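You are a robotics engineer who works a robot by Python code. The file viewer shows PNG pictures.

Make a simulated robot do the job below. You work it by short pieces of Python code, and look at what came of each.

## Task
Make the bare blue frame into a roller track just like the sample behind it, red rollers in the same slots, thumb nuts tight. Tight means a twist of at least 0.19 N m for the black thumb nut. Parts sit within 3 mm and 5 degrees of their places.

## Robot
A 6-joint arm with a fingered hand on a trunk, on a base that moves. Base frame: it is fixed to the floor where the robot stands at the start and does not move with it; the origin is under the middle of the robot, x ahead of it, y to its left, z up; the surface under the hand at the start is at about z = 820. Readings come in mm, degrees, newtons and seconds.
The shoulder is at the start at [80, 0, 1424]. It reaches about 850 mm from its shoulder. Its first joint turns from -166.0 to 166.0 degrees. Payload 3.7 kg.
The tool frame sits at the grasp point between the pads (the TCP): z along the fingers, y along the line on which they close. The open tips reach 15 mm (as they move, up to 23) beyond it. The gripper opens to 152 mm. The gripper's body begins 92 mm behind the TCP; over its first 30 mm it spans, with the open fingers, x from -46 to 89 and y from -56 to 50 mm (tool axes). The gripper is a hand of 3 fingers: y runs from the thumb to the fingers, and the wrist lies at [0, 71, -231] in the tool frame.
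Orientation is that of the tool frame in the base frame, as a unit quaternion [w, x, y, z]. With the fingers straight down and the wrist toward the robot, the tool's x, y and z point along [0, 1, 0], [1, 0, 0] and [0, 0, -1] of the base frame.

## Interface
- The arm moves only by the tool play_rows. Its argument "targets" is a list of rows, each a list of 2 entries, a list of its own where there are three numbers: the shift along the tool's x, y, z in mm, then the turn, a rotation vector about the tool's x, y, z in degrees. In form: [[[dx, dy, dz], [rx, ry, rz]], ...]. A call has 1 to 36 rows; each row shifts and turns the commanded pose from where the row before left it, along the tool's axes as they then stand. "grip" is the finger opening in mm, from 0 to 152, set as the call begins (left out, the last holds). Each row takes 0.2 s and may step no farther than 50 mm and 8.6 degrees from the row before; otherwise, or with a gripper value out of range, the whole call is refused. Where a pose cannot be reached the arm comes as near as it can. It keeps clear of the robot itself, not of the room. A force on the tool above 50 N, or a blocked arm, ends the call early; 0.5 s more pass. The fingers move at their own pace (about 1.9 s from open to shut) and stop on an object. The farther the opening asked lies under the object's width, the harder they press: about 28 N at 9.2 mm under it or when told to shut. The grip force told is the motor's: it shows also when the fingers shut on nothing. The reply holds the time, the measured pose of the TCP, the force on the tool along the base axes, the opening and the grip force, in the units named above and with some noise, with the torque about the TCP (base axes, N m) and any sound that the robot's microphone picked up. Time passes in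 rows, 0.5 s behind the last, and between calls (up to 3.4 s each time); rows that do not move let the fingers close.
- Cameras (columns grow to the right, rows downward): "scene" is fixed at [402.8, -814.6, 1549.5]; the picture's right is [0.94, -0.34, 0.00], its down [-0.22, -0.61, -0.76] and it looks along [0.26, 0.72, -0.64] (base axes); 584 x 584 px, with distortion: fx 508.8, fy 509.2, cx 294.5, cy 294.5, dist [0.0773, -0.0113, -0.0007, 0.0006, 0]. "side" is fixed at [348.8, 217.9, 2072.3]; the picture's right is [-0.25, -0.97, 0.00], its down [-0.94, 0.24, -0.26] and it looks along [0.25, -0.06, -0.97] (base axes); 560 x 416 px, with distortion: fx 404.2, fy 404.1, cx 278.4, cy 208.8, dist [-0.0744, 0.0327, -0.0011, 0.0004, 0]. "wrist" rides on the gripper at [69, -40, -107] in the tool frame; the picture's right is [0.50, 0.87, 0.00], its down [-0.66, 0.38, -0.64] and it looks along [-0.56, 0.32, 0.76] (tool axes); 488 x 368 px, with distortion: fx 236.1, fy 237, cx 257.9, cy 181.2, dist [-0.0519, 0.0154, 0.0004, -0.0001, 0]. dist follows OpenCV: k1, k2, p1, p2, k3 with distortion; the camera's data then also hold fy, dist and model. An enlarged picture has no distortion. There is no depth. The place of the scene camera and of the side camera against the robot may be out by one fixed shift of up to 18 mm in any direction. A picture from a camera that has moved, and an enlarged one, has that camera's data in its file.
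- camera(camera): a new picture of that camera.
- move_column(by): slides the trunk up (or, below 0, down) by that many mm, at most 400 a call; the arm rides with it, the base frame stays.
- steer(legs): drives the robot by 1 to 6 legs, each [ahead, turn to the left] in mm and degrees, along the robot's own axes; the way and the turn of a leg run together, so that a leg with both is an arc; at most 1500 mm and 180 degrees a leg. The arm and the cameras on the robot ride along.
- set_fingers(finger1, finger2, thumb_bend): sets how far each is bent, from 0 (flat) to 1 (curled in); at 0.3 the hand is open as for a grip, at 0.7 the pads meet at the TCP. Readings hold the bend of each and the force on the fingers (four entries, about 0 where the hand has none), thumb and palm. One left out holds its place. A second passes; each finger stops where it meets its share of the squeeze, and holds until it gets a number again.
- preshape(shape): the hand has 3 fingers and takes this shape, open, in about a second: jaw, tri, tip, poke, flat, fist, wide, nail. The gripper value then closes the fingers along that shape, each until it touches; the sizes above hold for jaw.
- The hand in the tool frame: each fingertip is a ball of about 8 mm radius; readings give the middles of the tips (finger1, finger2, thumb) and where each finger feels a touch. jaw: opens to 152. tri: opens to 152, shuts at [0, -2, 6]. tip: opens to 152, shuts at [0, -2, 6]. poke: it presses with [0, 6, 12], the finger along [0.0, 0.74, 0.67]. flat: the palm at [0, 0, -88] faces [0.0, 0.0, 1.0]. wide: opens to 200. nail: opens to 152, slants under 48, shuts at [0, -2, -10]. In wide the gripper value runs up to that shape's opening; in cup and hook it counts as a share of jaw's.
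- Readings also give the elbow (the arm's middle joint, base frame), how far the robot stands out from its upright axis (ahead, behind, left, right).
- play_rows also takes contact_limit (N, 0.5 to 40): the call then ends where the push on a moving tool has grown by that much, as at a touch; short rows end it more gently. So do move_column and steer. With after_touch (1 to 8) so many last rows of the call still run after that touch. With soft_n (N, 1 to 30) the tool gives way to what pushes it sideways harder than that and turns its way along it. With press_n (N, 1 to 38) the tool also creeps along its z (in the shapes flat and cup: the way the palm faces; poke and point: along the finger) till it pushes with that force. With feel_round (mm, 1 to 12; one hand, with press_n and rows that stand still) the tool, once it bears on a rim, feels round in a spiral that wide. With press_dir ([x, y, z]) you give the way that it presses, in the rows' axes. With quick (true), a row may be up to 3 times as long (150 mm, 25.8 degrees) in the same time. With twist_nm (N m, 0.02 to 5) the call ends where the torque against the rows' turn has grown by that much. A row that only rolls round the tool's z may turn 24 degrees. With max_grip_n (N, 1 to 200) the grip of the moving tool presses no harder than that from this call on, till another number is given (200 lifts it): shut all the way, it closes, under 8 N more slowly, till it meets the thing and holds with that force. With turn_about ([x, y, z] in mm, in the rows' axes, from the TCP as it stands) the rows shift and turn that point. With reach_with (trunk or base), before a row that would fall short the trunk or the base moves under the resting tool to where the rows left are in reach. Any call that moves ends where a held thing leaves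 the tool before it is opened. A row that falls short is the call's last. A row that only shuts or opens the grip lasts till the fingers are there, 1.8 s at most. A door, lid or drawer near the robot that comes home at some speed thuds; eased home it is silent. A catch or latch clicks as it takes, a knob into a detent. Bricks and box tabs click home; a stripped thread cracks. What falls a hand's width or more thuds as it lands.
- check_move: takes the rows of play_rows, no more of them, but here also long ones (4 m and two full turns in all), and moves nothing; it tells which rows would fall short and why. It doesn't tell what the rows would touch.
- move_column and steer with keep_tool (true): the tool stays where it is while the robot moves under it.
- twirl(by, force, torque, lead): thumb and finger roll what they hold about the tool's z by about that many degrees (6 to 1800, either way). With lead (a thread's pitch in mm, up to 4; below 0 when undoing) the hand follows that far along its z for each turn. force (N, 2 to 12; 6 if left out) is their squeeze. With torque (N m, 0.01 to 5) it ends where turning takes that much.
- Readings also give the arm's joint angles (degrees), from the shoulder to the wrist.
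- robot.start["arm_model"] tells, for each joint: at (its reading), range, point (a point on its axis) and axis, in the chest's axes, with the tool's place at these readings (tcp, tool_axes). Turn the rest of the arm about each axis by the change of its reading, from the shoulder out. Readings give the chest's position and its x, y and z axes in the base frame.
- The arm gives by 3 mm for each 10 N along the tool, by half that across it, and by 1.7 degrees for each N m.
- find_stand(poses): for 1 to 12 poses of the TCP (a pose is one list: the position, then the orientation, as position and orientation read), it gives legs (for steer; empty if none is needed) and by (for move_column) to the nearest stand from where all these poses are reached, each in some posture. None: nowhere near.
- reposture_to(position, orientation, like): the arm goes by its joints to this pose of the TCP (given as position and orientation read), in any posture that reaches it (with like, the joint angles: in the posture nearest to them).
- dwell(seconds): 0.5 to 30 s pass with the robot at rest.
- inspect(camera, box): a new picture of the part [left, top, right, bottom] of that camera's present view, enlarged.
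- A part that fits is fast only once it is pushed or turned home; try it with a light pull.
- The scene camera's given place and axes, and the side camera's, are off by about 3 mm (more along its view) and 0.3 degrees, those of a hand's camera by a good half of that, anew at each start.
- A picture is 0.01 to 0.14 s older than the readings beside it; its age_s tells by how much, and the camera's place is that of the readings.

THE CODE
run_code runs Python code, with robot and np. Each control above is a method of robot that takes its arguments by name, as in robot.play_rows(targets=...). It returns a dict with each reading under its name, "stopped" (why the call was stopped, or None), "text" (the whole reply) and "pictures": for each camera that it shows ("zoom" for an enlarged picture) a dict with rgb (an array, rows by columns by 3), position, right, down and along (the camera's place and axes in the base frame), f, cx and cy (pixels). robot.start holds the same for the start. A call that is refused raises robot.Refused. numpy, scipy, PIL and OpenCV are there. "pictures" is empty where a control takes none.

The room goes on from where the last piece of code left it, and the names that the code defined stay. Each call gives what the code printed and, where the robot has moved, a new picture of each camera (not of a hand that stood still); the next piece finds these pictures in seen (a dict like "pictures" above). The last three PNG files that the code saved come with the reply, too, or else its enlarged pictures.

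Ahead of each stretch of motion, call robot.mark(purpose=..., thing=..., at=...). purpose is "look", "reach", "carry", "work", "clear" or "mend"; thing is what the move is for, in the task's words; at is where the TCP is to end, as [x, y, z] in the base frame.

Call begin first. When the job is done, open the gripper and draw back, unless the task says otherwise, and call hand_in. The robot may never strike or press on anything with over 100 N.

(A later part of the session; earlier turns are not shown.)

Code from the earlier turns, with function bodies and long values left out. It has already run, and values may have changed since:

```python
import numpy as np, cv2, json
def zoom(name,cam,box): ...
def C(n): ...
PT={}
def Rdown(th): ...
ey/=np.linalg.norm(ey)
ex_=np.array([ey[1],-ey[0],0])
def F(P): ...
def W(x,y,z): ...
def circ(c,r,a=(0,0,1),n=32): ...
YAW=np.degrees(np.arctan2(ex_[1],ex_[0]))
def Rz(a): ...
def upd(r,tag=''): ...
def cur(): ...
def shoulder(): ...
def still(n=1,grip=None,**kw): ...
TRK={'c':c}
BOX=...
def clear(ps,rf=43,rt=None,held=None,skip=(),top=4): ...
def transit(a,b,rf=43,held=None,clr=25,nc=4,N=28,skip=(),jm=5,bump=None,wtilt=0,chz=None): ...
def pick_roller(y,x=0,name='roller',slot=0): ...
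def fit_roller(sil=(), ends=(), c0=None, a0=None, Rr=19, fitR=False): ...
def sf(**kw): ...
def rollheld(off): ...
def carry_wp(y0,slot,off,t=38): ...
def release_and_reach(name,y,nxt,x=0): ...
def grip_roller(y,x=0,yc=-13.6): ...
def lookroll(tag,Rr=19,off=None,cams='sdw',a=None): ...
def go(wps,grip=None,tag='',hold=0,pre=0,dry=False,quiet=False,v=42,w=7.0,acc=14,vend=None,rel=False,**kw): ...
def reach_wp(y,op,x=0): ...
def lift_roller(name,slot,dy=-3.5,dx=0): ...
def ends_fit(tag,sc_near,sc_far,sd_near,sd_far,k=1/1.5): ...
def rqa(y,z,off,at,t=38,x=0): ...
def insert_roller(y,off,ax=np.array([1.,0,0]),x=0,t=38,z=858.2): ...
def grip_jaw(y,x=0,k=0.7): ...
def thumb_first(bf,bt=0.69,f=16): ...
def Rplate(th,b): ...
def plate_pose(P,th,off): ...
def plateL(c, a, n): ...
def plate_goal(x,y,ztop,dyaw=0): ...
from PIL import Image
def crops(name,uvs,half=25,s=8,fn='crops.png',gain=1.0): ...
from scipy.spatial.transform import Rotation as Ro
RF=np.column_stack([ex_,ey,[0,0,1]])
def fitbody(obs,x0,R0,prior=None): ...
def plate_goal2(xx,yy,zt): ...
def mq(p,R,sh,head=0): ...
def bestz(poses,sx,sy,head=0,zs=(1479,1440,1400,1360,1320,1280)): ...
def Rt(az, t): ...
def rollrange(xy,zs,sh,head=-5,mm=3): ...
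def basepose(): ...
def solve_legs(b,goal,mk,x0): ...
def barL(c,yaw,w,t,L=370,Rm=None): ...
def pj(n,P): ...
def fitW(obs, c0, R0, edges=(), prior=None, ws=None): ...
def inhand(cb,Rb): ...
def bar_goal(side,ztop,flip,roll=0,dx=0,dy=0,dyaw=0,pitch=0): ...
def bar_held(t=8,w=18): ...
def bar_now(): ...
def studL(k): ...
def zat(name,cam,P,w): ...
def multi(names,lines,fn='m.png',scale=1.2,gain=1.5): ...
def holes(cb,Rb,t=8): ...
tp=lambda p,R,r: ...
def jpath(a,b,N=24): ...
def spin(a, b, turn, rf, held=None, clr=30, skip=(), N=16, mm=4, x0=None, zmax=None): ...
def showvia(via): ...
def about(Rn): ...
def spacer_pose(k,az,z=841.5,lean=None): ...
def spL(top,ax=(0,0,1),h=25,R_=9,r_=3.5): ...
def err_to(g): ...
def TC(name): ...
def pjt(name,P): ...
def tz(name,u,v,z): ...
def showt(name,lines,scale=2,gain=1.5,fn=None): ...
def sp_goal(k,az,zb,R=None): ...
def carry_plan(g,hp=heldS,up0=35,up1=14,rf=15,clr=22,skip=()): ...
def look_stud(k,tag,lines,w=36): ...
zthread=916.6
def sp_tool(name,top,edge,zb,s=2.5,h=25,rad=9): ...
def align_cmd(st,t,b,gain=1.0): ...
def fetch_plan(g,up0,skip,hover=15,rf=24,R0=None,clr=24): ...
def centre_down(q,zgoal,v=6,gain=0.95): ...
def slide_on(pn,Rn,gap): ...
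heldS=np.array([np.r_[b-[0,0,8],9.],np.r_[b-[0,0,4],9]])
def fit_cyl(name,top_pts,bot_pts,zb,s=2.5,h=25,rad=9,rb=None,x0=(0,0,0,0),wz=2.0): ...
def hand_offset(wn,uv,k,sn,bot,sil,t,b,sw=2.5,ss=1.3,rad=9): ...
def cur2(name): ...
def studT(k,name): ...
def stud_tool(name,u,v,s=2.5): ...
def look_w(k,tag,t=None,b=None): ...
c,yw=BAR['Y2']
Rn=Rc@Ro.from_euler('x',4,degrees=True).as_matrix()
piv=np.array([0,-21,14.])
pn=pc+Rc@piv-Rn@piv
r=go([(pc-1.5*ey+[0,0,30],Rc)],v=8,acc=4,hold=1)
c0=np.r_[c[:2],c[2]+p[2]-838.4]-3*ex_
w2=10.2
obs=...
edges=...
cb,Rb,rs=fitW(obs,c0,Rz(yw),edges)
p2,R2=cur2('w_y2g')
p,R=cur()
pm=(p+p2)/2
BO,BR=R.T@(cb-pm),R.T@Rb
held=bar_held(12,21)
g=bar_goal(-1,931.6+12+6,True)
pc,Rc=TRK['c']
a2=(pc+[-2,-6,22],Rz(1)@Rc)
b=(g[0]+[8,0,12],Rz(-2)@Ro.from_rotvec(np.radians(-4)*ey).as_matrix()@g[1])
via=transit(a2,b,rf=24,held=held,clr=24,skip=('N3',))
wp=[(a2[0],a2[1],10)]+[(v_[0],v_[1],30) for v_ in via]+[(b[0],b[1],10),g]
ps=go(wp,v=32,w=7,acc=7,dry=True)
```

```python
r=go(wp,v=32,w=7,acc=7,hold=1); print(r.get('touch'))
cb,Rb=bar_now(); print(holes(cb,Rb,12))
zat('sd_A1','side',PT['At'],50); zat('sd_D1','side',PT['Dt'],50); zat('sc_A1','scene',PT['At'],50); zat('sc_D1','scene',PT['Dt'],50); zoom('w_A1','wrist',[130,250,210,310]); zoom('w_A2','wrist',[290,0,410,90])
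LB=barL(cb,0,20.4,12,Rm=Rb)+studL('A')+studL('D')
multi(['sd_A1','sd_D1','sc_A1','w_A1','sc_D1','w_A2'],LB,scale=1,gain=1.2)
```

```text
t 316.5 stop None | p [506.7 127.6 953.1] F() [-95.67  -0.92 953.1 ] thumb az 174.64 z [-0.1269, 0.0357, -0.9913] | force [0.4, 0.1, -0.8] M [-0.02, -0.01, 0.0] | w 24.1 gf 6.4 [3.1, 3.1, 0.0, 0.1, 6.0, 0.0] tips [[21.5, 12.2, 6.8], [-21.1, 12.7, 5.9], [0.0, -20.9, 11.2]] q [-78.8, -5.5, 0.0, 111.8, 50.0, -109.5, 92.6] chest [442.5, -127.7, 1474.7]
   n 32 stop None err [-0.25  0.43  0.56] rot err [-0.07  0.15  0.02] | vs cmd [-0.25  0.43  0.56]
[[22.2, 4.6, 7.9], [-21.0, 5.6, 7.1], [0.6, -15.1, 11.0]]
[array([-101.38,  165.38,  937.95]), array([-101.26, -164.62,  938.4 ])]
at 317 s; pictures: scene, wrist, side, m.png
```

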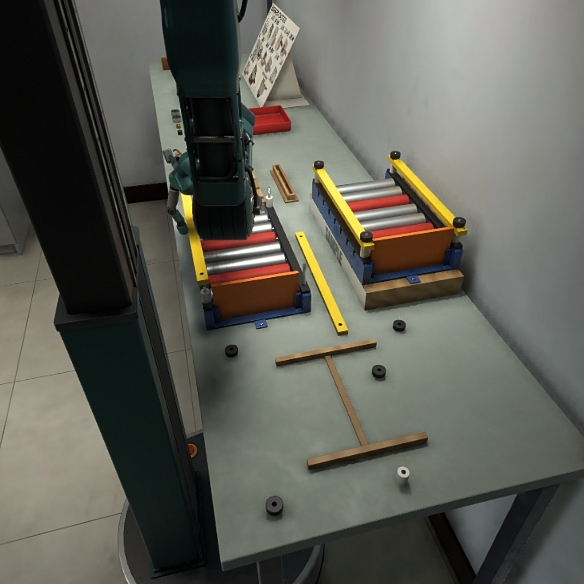

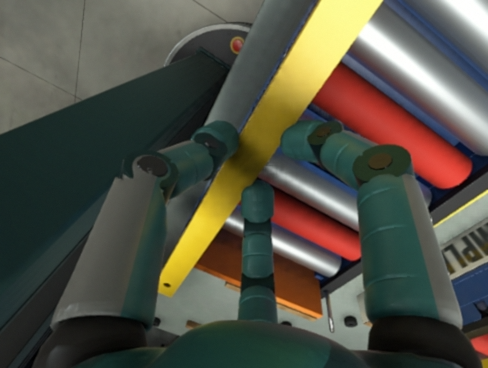

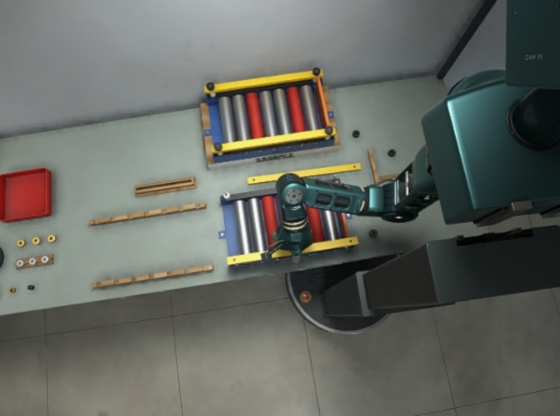

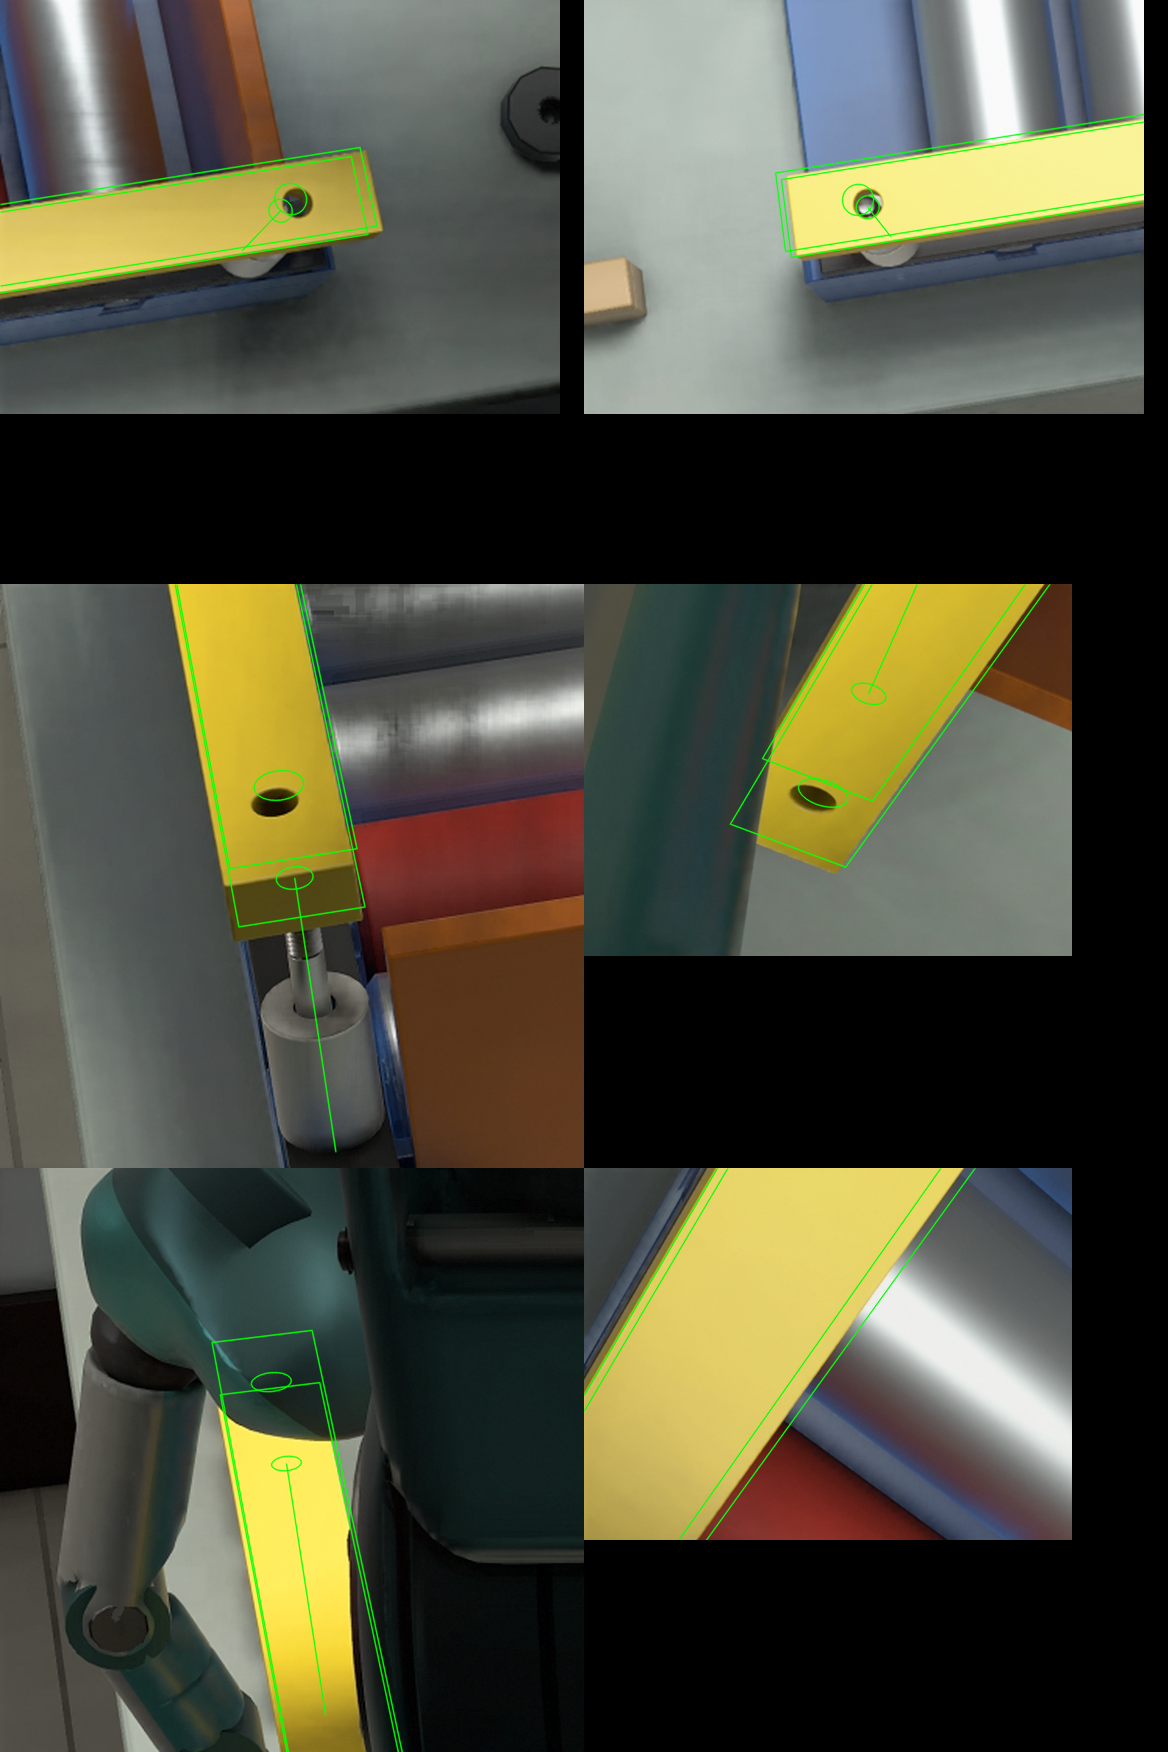

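```python
crops('sd_A1',[(297,203)],half=25,s=8,gain=1.3,fn='c1.png'); crops('sd_D1',[(283,204)],half=25,s=8,gain=1.0,fn='c2.png')
obs=[('sd_A1',(0,165,0),297,203),('sd_D1',(0,-165,0),283.5,204),('sc_A1',(0,165,0),275,217.5),('sc_A1',(w2,185,0),224.5,301),('sc_A1',(-w2,185,0),353.5,281),('sc_A1',(w2,185,-12),233.5,358),('sc_A1',(-w2,185,-12),361.5,336)]
cb2,Rb2,rs=fitW(obs,cb,Rb,prior=lambda x:[x[3]*1.0,x[4]*0.1]); print(np.round(rs,2)); print(holes(cb2,Rb2,12), np.degrees(Ro.from_matrix(RF.T@Rb2).as_euler('yxz')))
```

```text
[ 0.16 -0.09 -0.22  0.03 -0.11 -0.11  0.12 -0.09 -0.17 -0.17  0.21  0.11 -0.1   0.35  0.11  0.03]
[array([-102.57,  163.4 ,  935.69]), array([-102.28, -166.6 ,  936.8 ])] [   0.14    0.19 -179.95]
at 317 s; pictures: c1.png, c2.png
```

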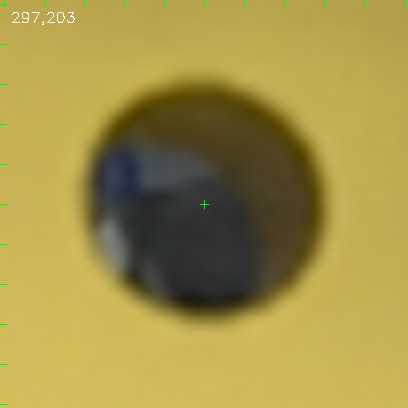

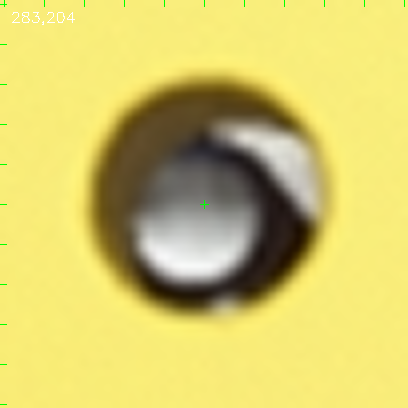

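```python
BO,BR=inhand(cb2,Rb2)
pc,Rc=TRK['c']
d=1.6*ex_+1.55*ey
r=go([(pc+d+[0,0,-0.5],Rc,0.5),(pc+d+[0,0,-12],Rc)],v=3.5,acc=3,contact_limit=3,hold=1); print(r.get('touch'))
zat('sd_A2','side',PT['At'],50); zat('sd_D2','side',PT['Dt'],50); zat('sc_A2','scene',PT['At'],50); zoom('w_A3','wrist',[130,250,210,310])
multi(['sd_A2','sd_D2','sc_A2','w_A3'],barL(W(-101,0,936),YAW,20.4,12),scale=1,gain=1.2)
```

```text
t 317.9 stop None | p [508.7 128.5 938.8] F() [-93.76   0.16 938.8 ] thumb az 174.64 z [-0.1256, 0.0342, -0.9915] | force [0.7, -0.7, -0.7] M [-0.03, 0.01, 0.02] | w 24.1 gf 5.8 [2.8, 3.1, 0.1, 0.0, 6.3, 0.0] tips [[21.5, 12.2, 6.8], [-19.3, 12.7, 6.7], [0.0, -20.9, 11.2]] q [-78.4, -5.4, 0.0, 108.9, 49.2, -108.0, 90.2] chest [442.4, -127.4, 1474.7]
   n 6 stop None err [ 0.02 -0.07 -1.74] rot err [-0.15  0.07  0.03] | vs cmd [ 0.02 -0.07 -1.74]
[[21.0, 4.5, 7.9], [-19.7, 5.4, 7.4], [0.0, -14.7, 11.4]]
at 318 s; pictures: scene, wrist, side, m.png
```

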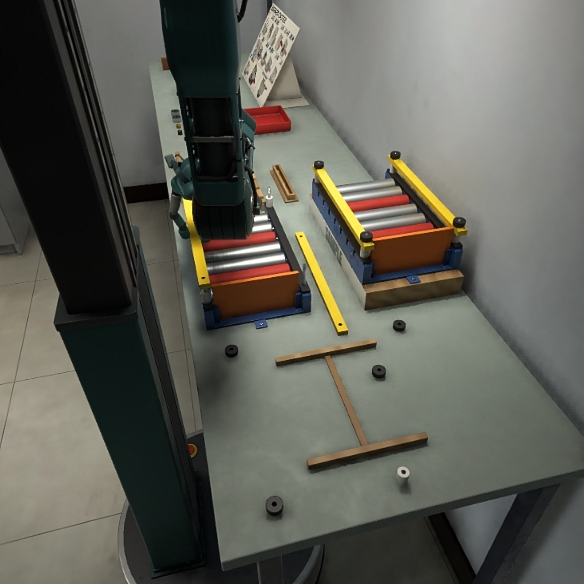

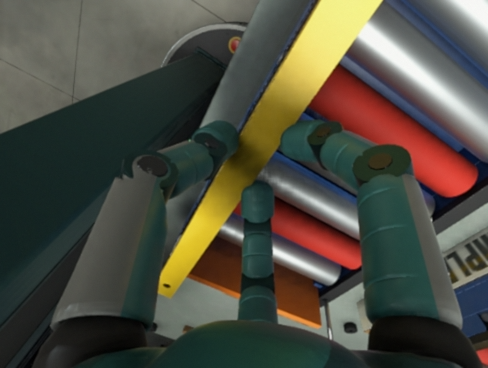

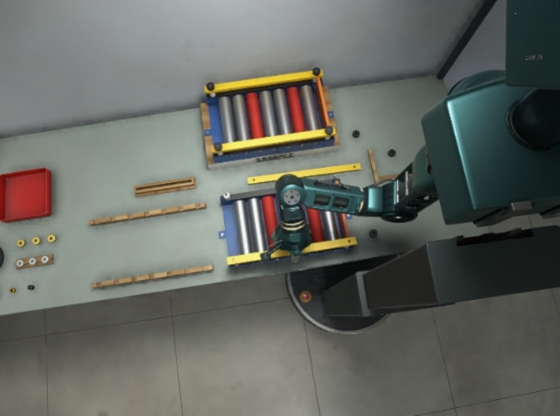

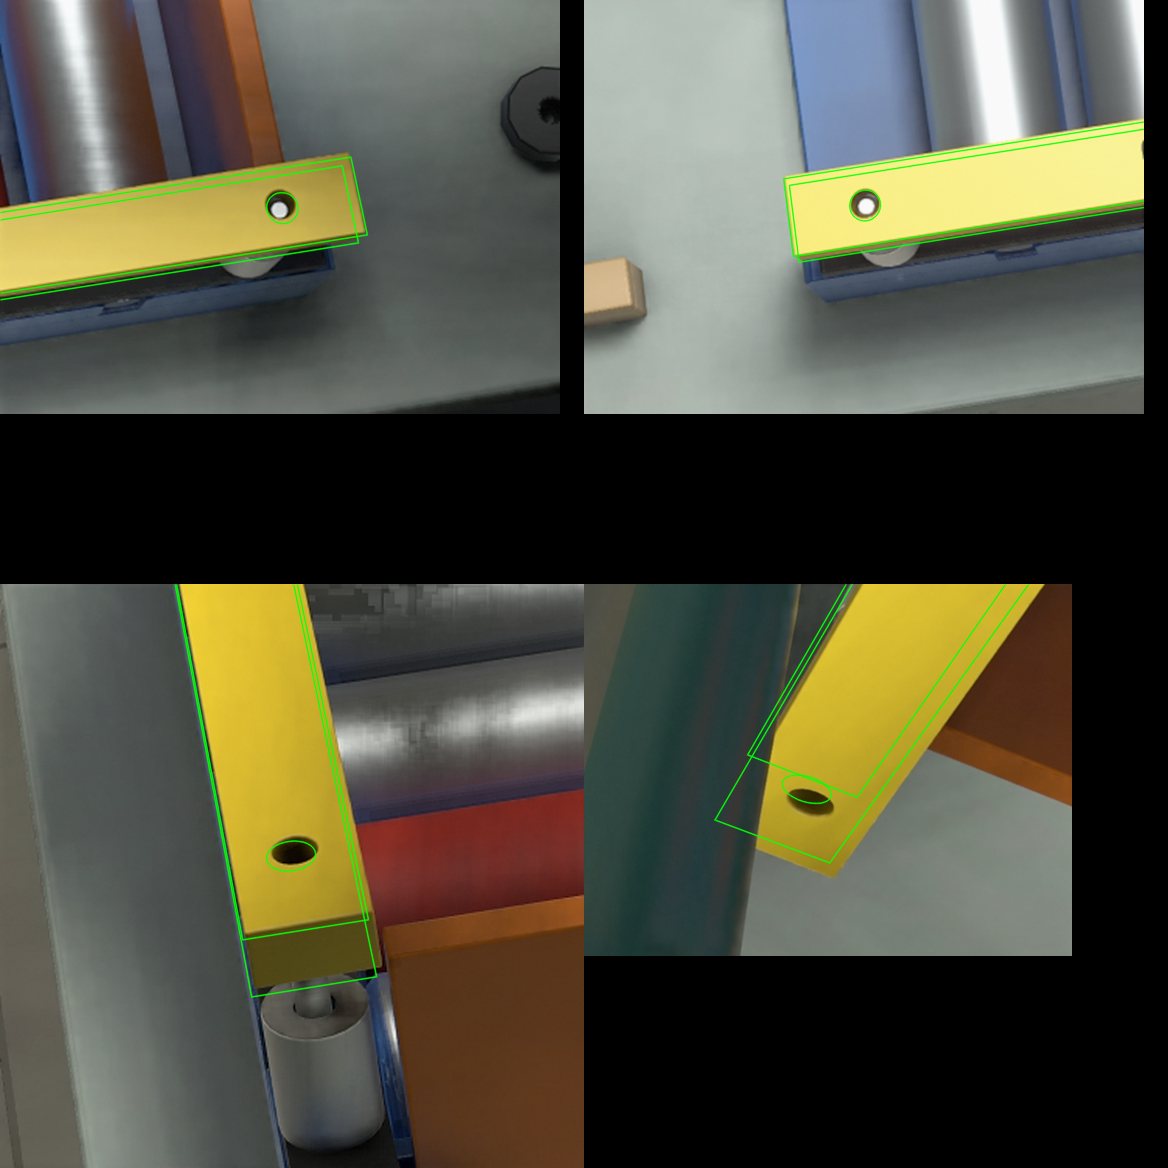

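```python
pc,Rc=TRK['c']
d=-0.4*ex_-0.1*ey
r=go([(pc+d+[0,0,-5],Rc,1),(pc+d+[0,0,-20.3],Rc)],v=4,acc=4,contact_limit=4); print(r.get('touch'))
zat('sd_A2','side',PT['At'],50); zat('sd_D2','side',PT['Dt'],50); zat('sc_A2','scene',PT['At'],50); zat('sc_D2','scene',PT['Dt'],50)
LYn=barL(W(-101,0,916.3),YAW,20.4,12)
multi(['sd_A2','sd_D2','sc_A2','sc_D2'],LYn,scale=1,gain=1.2)
```

```text
t 319.9 stop stopped in row 6: the force on the tool changed by as much as was asked; the commanded pose now lies on the row's line, as far along as the tool got | p [508.5 127.8 921.7] F() [-93.89  -0.56 921.7 ] thumb az 174.64 z [-0.1269, 0.0357, -0.9913] | force [-0.5, 0.0, 0.3] M [0.03, 0.01, -0.03] | w 23.7 gf 6.8 [3.4, 3.2, 0.0, 0.0, 6.5, 0.0] tips [[19.9, 11.9, 6.8], [-19.3, 12.7, 6.7], [0.0, -20.9, 11.2]] q [-78.4, -5.7, 0.0, 105.1, 48.4, -105.3, 87.0] chest [442.4, -127.5, 1474.7]
   n 6 stop stopped in row 6: the force on the tool changed by as much as was asked; the commanded pose now lies on the row's line, as far along as the tool got err [ 0.23 -0.7   1.46] rot err [-0.07  0.15  0.02] | vs cmd [ 0.23 -0.7   1.46]
[[19.0, 5.1, 7.5], [-20.9, 4.6, 6.9], [0.4, -15.3, 11.2]]
at 320 s; pictures: scene, wrist, side, m.png
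```

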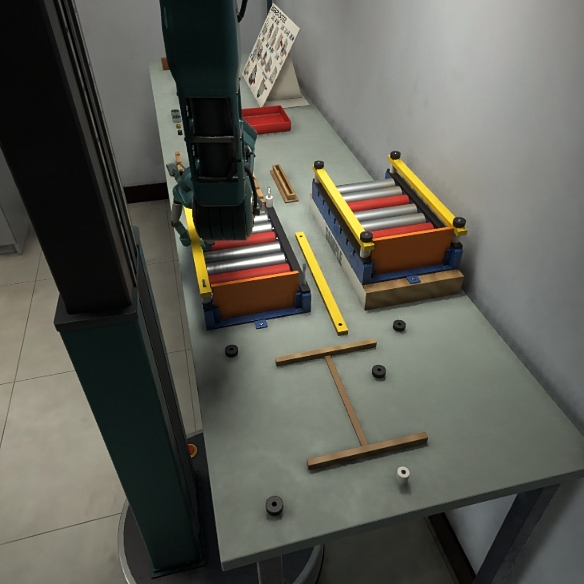

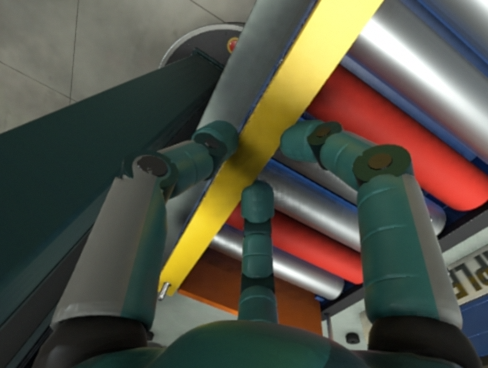

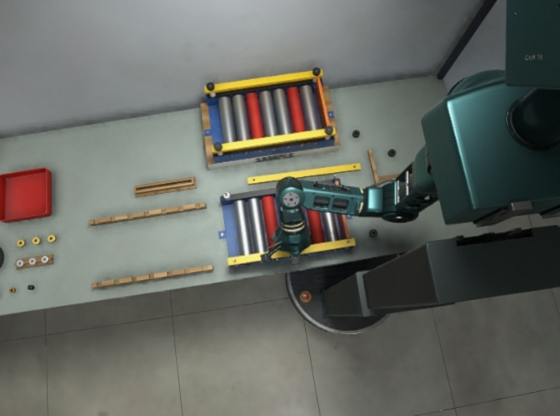

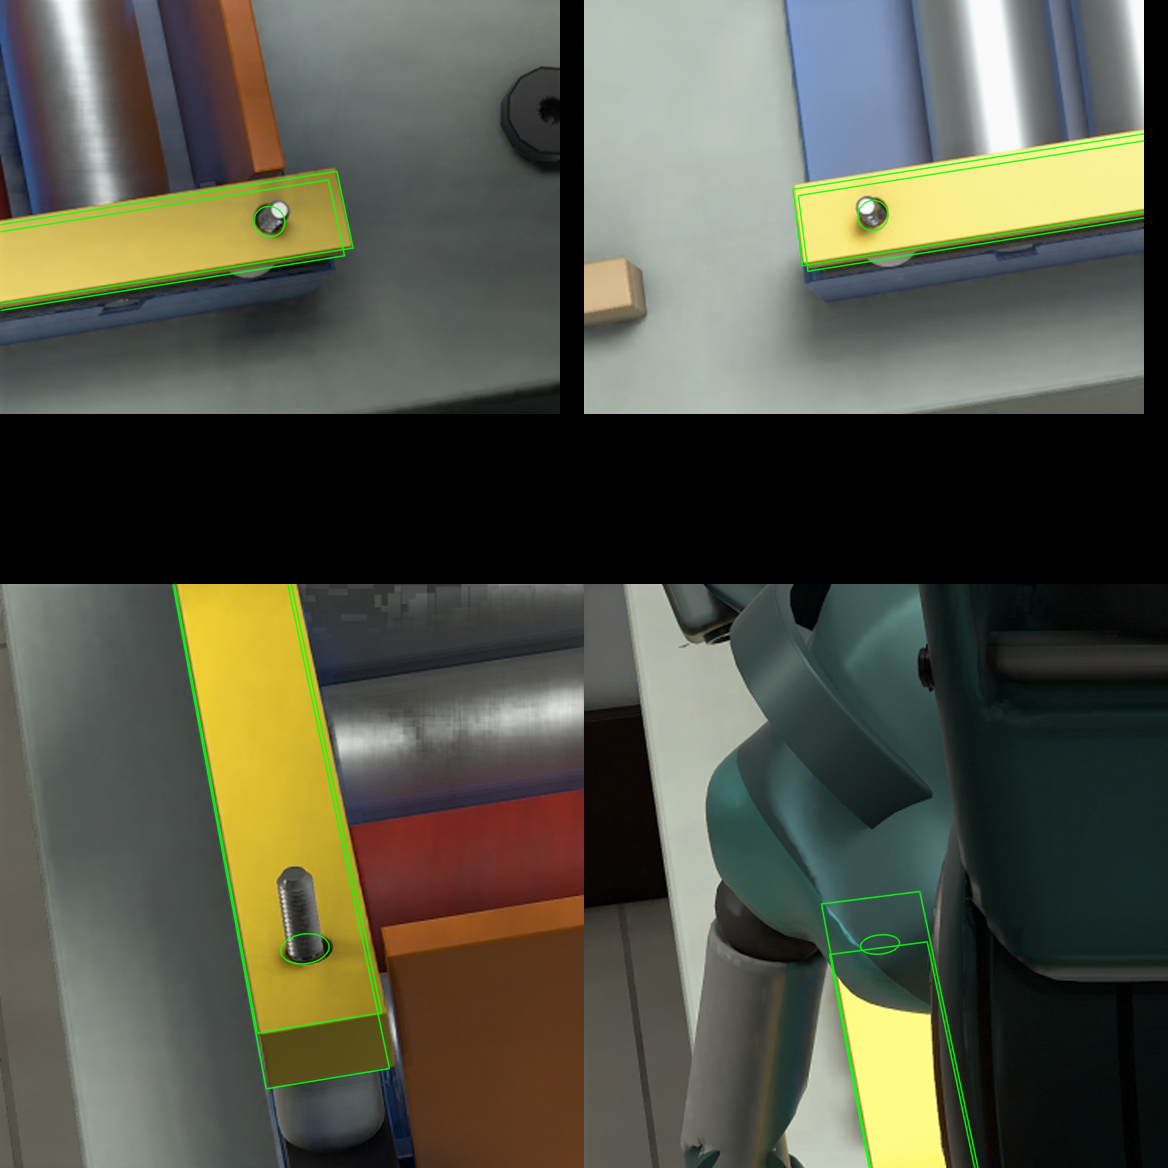

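```python
BOX['railN']=([-111.5,-185,900],[-90.5,185,916.5])
print(clear([cur()],rf=84,top=4))
robot.mark(purpose='reach',thing='black thumb nut',at=[round(float(v),1) for v in np.r_[PT['N2'][:2],838.5]])
r=robot.preshape(shape='tip'); upd(r); print(r['text'])
zat('sc_n1','scene',PT['N4'],30); zat('sc_n2','scene',PT['N2'],30); zat('sc_n3','scene',PT['N3'],30); zat('sc_n4','scene',PT['N1'],30)
def nutL(top,ax=(0,0,1)):
    top=np.array(top,float); ax=np.array(ax,float)
    return [np.array(circ(top,13,ax)),np.array(circ(top,3,ax)),np.array(circ(top-10*ax,13,ax))]
multi(['sc_n1','sc_n2','sc_n3','sc_n4'],sum([nutL(PT[k]) for k in ('N1','N2','N3','N4')],[]),scale=0.9,gain=1.8)
```

```text
[('rollers', (23.1, 0, 23)), ('railN', (28.6, 0, 23)), ('barN', (39.8, 0, 23)), ('wallN', (45.0, 0, 23))]
time_s: 320.8
position: [508.5, 127.8, 921.5]
orientation: [-0.056, 0.738, 0.671, -0.035]
ft_force: [-0.9, -0.7, -0.5]
moment: [0.01, -0.02, 0.02]
gripper_width: 145.3
finger_force: 0.1
shape: tip
bend: [0.31, 0.31, 0.32]
finger forces: [0.1, 0.0, 0.0, 0.0, 0.0, 0.0]
fingertips: [[70.8, 41.8, 6.3], [-72.1, 40.8, 7.6], [0.6, -84.0, 7.6]]
joint angles: [-78.4, -5.7, 0.0, 105.1, 48.3, -105.3, 87.0]
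elbow: [523.7, -132.0, 1133.8]
trunk travel left (down, up): [-836.0, 4.0]
robot x, y, heading: [442.5, -129.3, -7.4]
stands out: [268.0, 268.0, 353.0, 304.0]
chest position: [442.4, -127.6, 1474.7]
chest axes: [[0.9917, -0.1283, 0.0], [0.1283, 0.9917, 0.0], [0.0, 0.0, 1.0]]
at 321 s; pictures: scene, wrist, side, m.png
```

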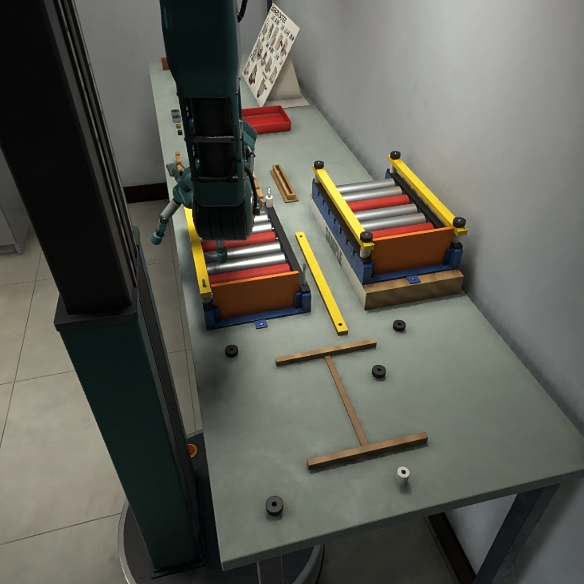

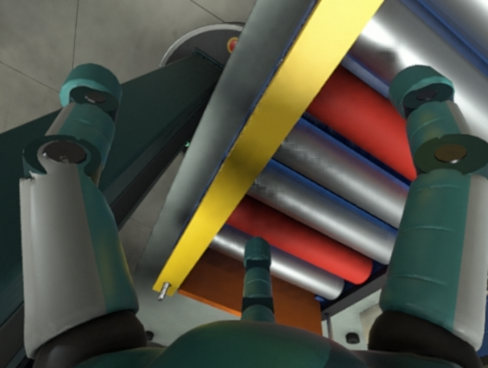

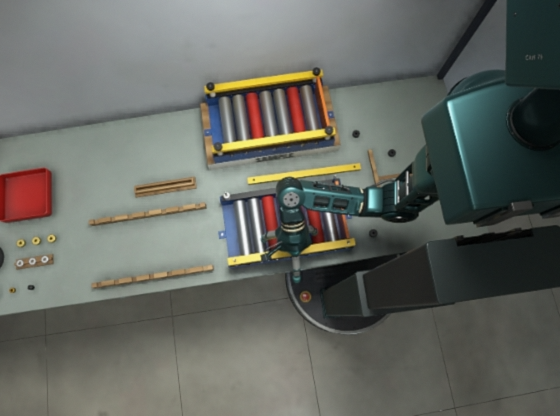

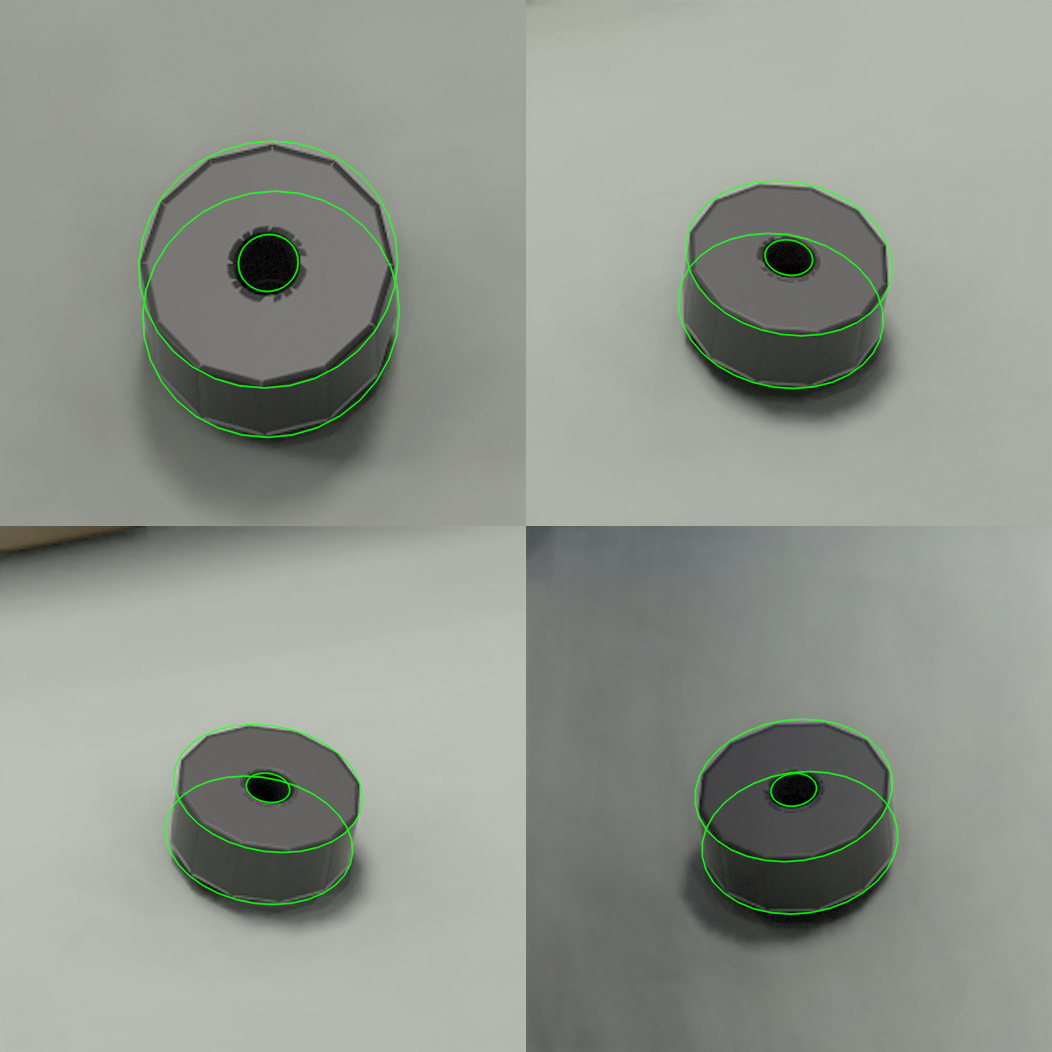

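```python
def nut_pose(k,az,z=838.3): return np.r_[PT[k][:2],z],Rdown(az)
g=nut_pose('N2',30)
wp=fetch_plan(g,42,('N2','hrack','railN'),hover=14,rf=30,clr=26,R0=Rt(170,2))
ps=go(wp,v=46,w=8.4,acc=11,dry=True); cl=clear(ps[3:-3],rf=30,top=5); print(cl, clear(ps[1:6],rf=60,top=3))
if cl[0][1][0]>12:
    r=go(wp,grip=42,v=46,w=8.4,acc=11,hold=1)
    zoom('w_n2a','wrist',[195,95,325,193]); p,R=cur(); p2,R2=cur2('w_n2a'); q=R.T@(PT['N2']-(p+p2)/2); print(q,p-p2); showt('w_n2a',nutL(q,(0,0,-1)),scale=2,gain=1.8)
```

```text
n=22 margin 5.0 at row 10 q=[ -20.  -16.    0.  128.   42. -110.  107.] maxstep 9
every row is in reach
fingertips at the last pose, as now bent (base frame): [[750.0, -365.0, 846.0], [678.0, -240.0, 846.0], [824.0, -239.0, 847.0]]
[('studB', (26.6, 9, 35)), ('sampleTop', (26.8, 12, 27)), ('sample', (28.6, 12, 29)), ('railN', (32.4, 0, 35)), ('plate', (40.5, 7, 23))] [('railN', (22.5, 0, 23)), ('rollers', (50.7, 0, 23)), ('barN', (53.6, 0, 23))]
t 325.6 stop None | p [ 749.9 -282.3  852.9] F() [ 183.95 -386.9   852.9 ] thumb az 30.00 z [0.0035, -0.002, -1.0] | force [0.0, -0.3, -0.7] M [0.01, 0.02, 0.0] | w 41.3 gf 0.0 [0.0, 0.0, 0.0, 0.0, 0.0, 0.1] tips [[24.4, 15.1, 6.4], [-25.3, 14.9, 6.0], [0.4, -28.3, 5.9]] q [39.9, -8.3, 0.0, 95.2, 39.7, -79.3, 97.7] chest [442.5, -127.6, 1474.7]
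   n 23 stop None err [ 0.58 -0.48  0.6 ] rot err [-0.11 -0.2  -0.  ] | vs cmd [ 0.58 -0.48  0.6 ]
[ 0.25  0.22 18.2 ] [ 1.16 -1.68  0.68]
at 326 s; pictures: scene, wrist, side, ot_w_n2a.png
```

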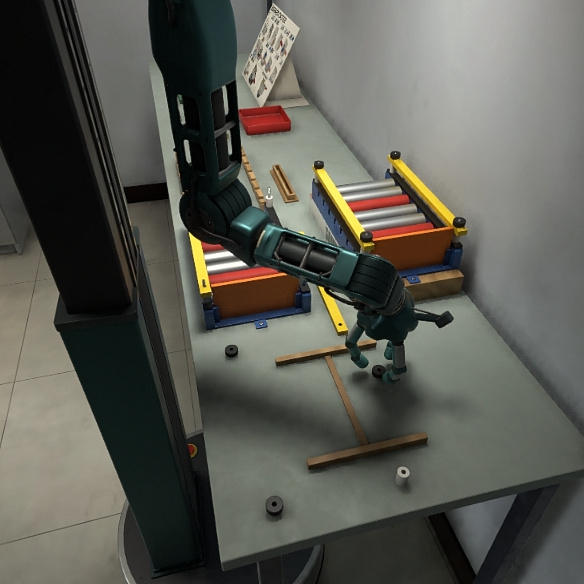

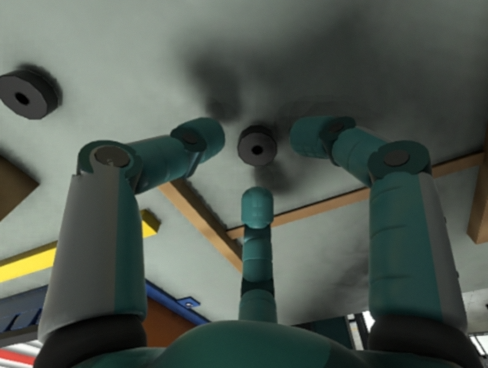

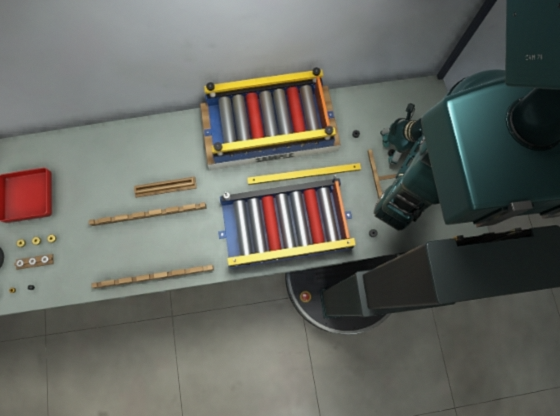

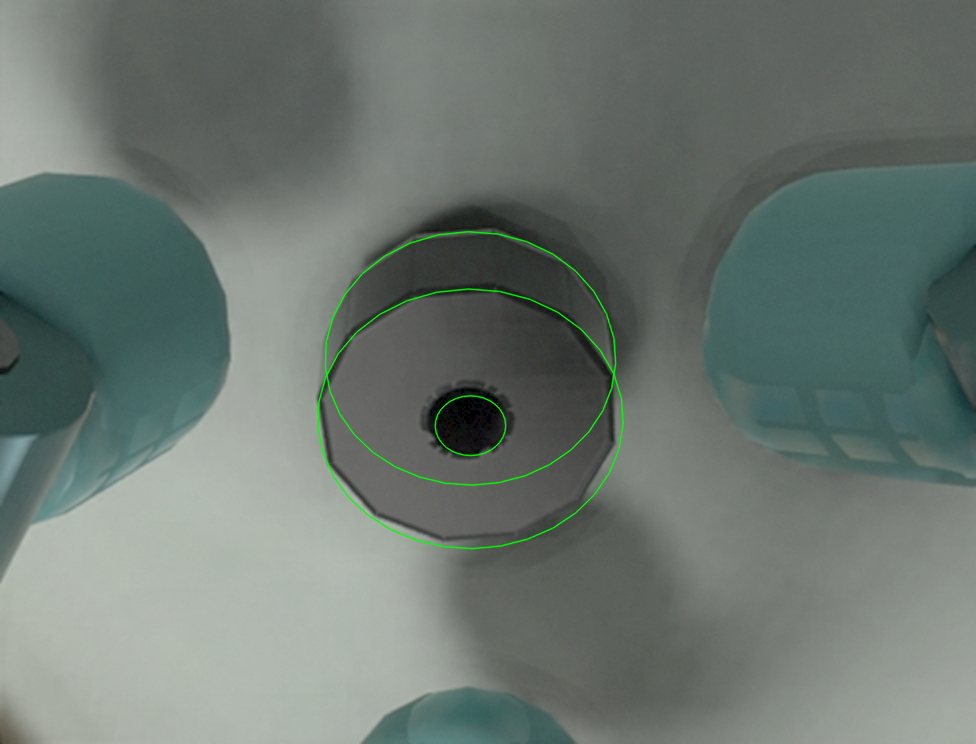

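```python
r=centre_down([0.3,-0.3,18],838.6,v=6)
zoom('w_n2b','wrist',[195,105,325,203]); p,R=cur(); p2,R2=cur2('w_n2b'); q=R.T@(PT['N2']-(p+p2)/2); print(q,p-p2); showt('w_n2b',nutL([0,0,q[2]],(0,0,-1)),scale=1.5,gain=1.8)
if np.hypot(*q[:2])<2 and 2<q[2]<5.5:
    r=still(1,grip=0,max_grip_n=6); print(r.get('touch'))
    zoom('w_n2c','wrist',[195,105,325,203]); showt('w_n2c',nutL([0,0,q[2]],(0,0,-1)),scale=2,gain=1.8)
```

```text
t 326.7 stop None | p [ 751.2 -282.3  838.6] F() [ 185.24 -386.78  838.6 ] thumb az 30.10 z [0.0052, -0.003, -1.0] | force [0.4, 0.2, -0.1] M [0.0, -0.01, 0.02] | w 41.3 gf 0.0 [0.0, 0.1, 0.1, 0.0, 0.1, 0.0] tips [[24.4, 15.1, 6.4], [-25.3, 14.9, 6.0], [0.4, -28.3, 5.9]] q [39.7, -7.7, 0.0, 91.4, 40.1, -76.7, 95.6] chest [442.4, -127.6, 1474.7]
   n 4 stop None err [ 1.43 -0.34  0.6 ] rot err [-0.17 -0.3   0.1 ] | vs cmd [ 1.43 -0.34  0.6 ]
[-0.06  0.45  3.82] [ 2.96 -1.32  0.84]
t 328.0 stop None | p [ 751.1 -282.3  838.8] F() [ 185.14 -386.79  838.8 ] thumb az 30.10 z [0.0052, -0.003, -1.0] | force [0.2, 0.1, 1.1] M [0.0, -0.02, -0.02] | w 17.9 gf 4.5 [3.0, 3.5, 0.1, 0.0, 3.6, 0.1] tips [[16.3, 9.3, 5.5], [-17.8, 10.5, 5.2], [-0.8, -15.9, 5.2]] q [39.7, -7.7, 0.0, 91.5, 40.1, -76.8, 95.6] chest [442.4, -127.7, 1474.7]
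[[9.7, 6.9, 5.6], [-11.6, 6.9, 6.8], [-1.7, -9.5, 5.4]]
at 328 s; pictures: scene, wrist, side, ot_w_n2b.png, ot_w_n2c.png
```

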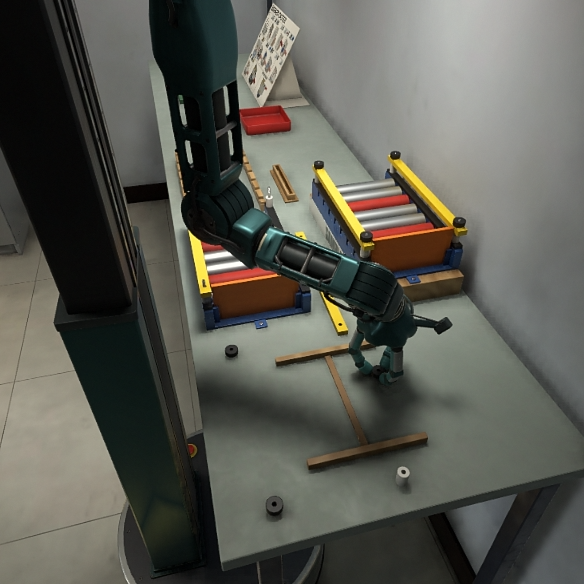

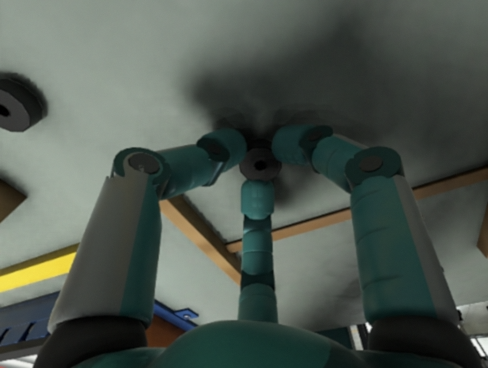

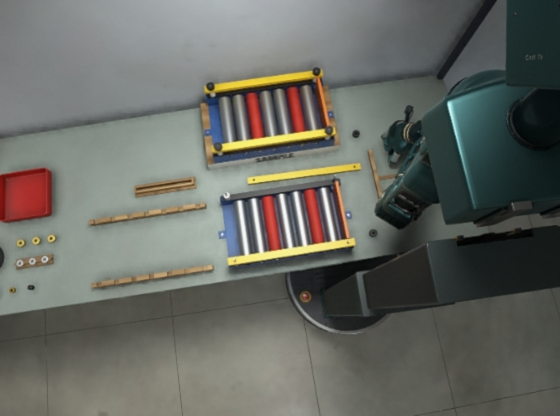

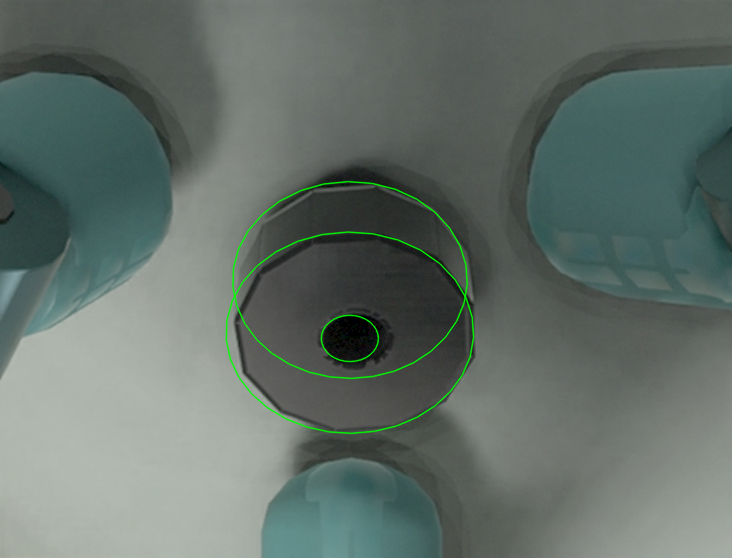

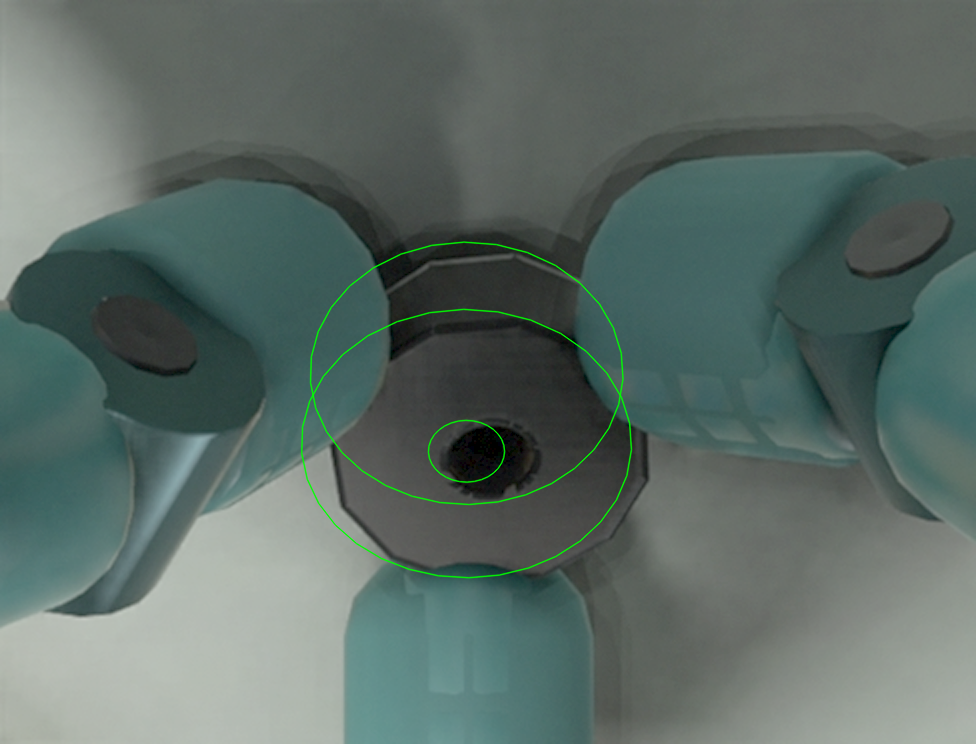

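```python
import inspect as _i
print(BOX.keys() if hasattr(BOX,'keys') else BOX)
print(zthread, heldS)
zoom('w_n2d','wrist',[196,82,320,206]); showt('w_n2d',nutL([0.3,2.2,3.9],(0,0,-1)),scale=2,gain=1.5)
r=robot.camera(camera='scene'); Image.fromarray(r['pictures']['scene']['rgb']).save('sc.png')
```

```text
dict_keys(['table', 'wallN', 'wallF', 'sample', 'sampleTop', 'rack', 'wall', 'studA', 'studB', 'studC', 'studD', 'rollers', 'holder', 'plate', 'S3', 'N1', 'N2', 'N3', 'N4', 'Y1', 'barF', 'barN', 'spA', 'hrack', 'spD', 'spC', 'railN'])
916.6 [[ 1.5  0.1 13.9  9. ]
 [ 1.5  0.1 17.9  9. ]]
at 328 s; pictures: ot_w_n2d.png, sc.png
```

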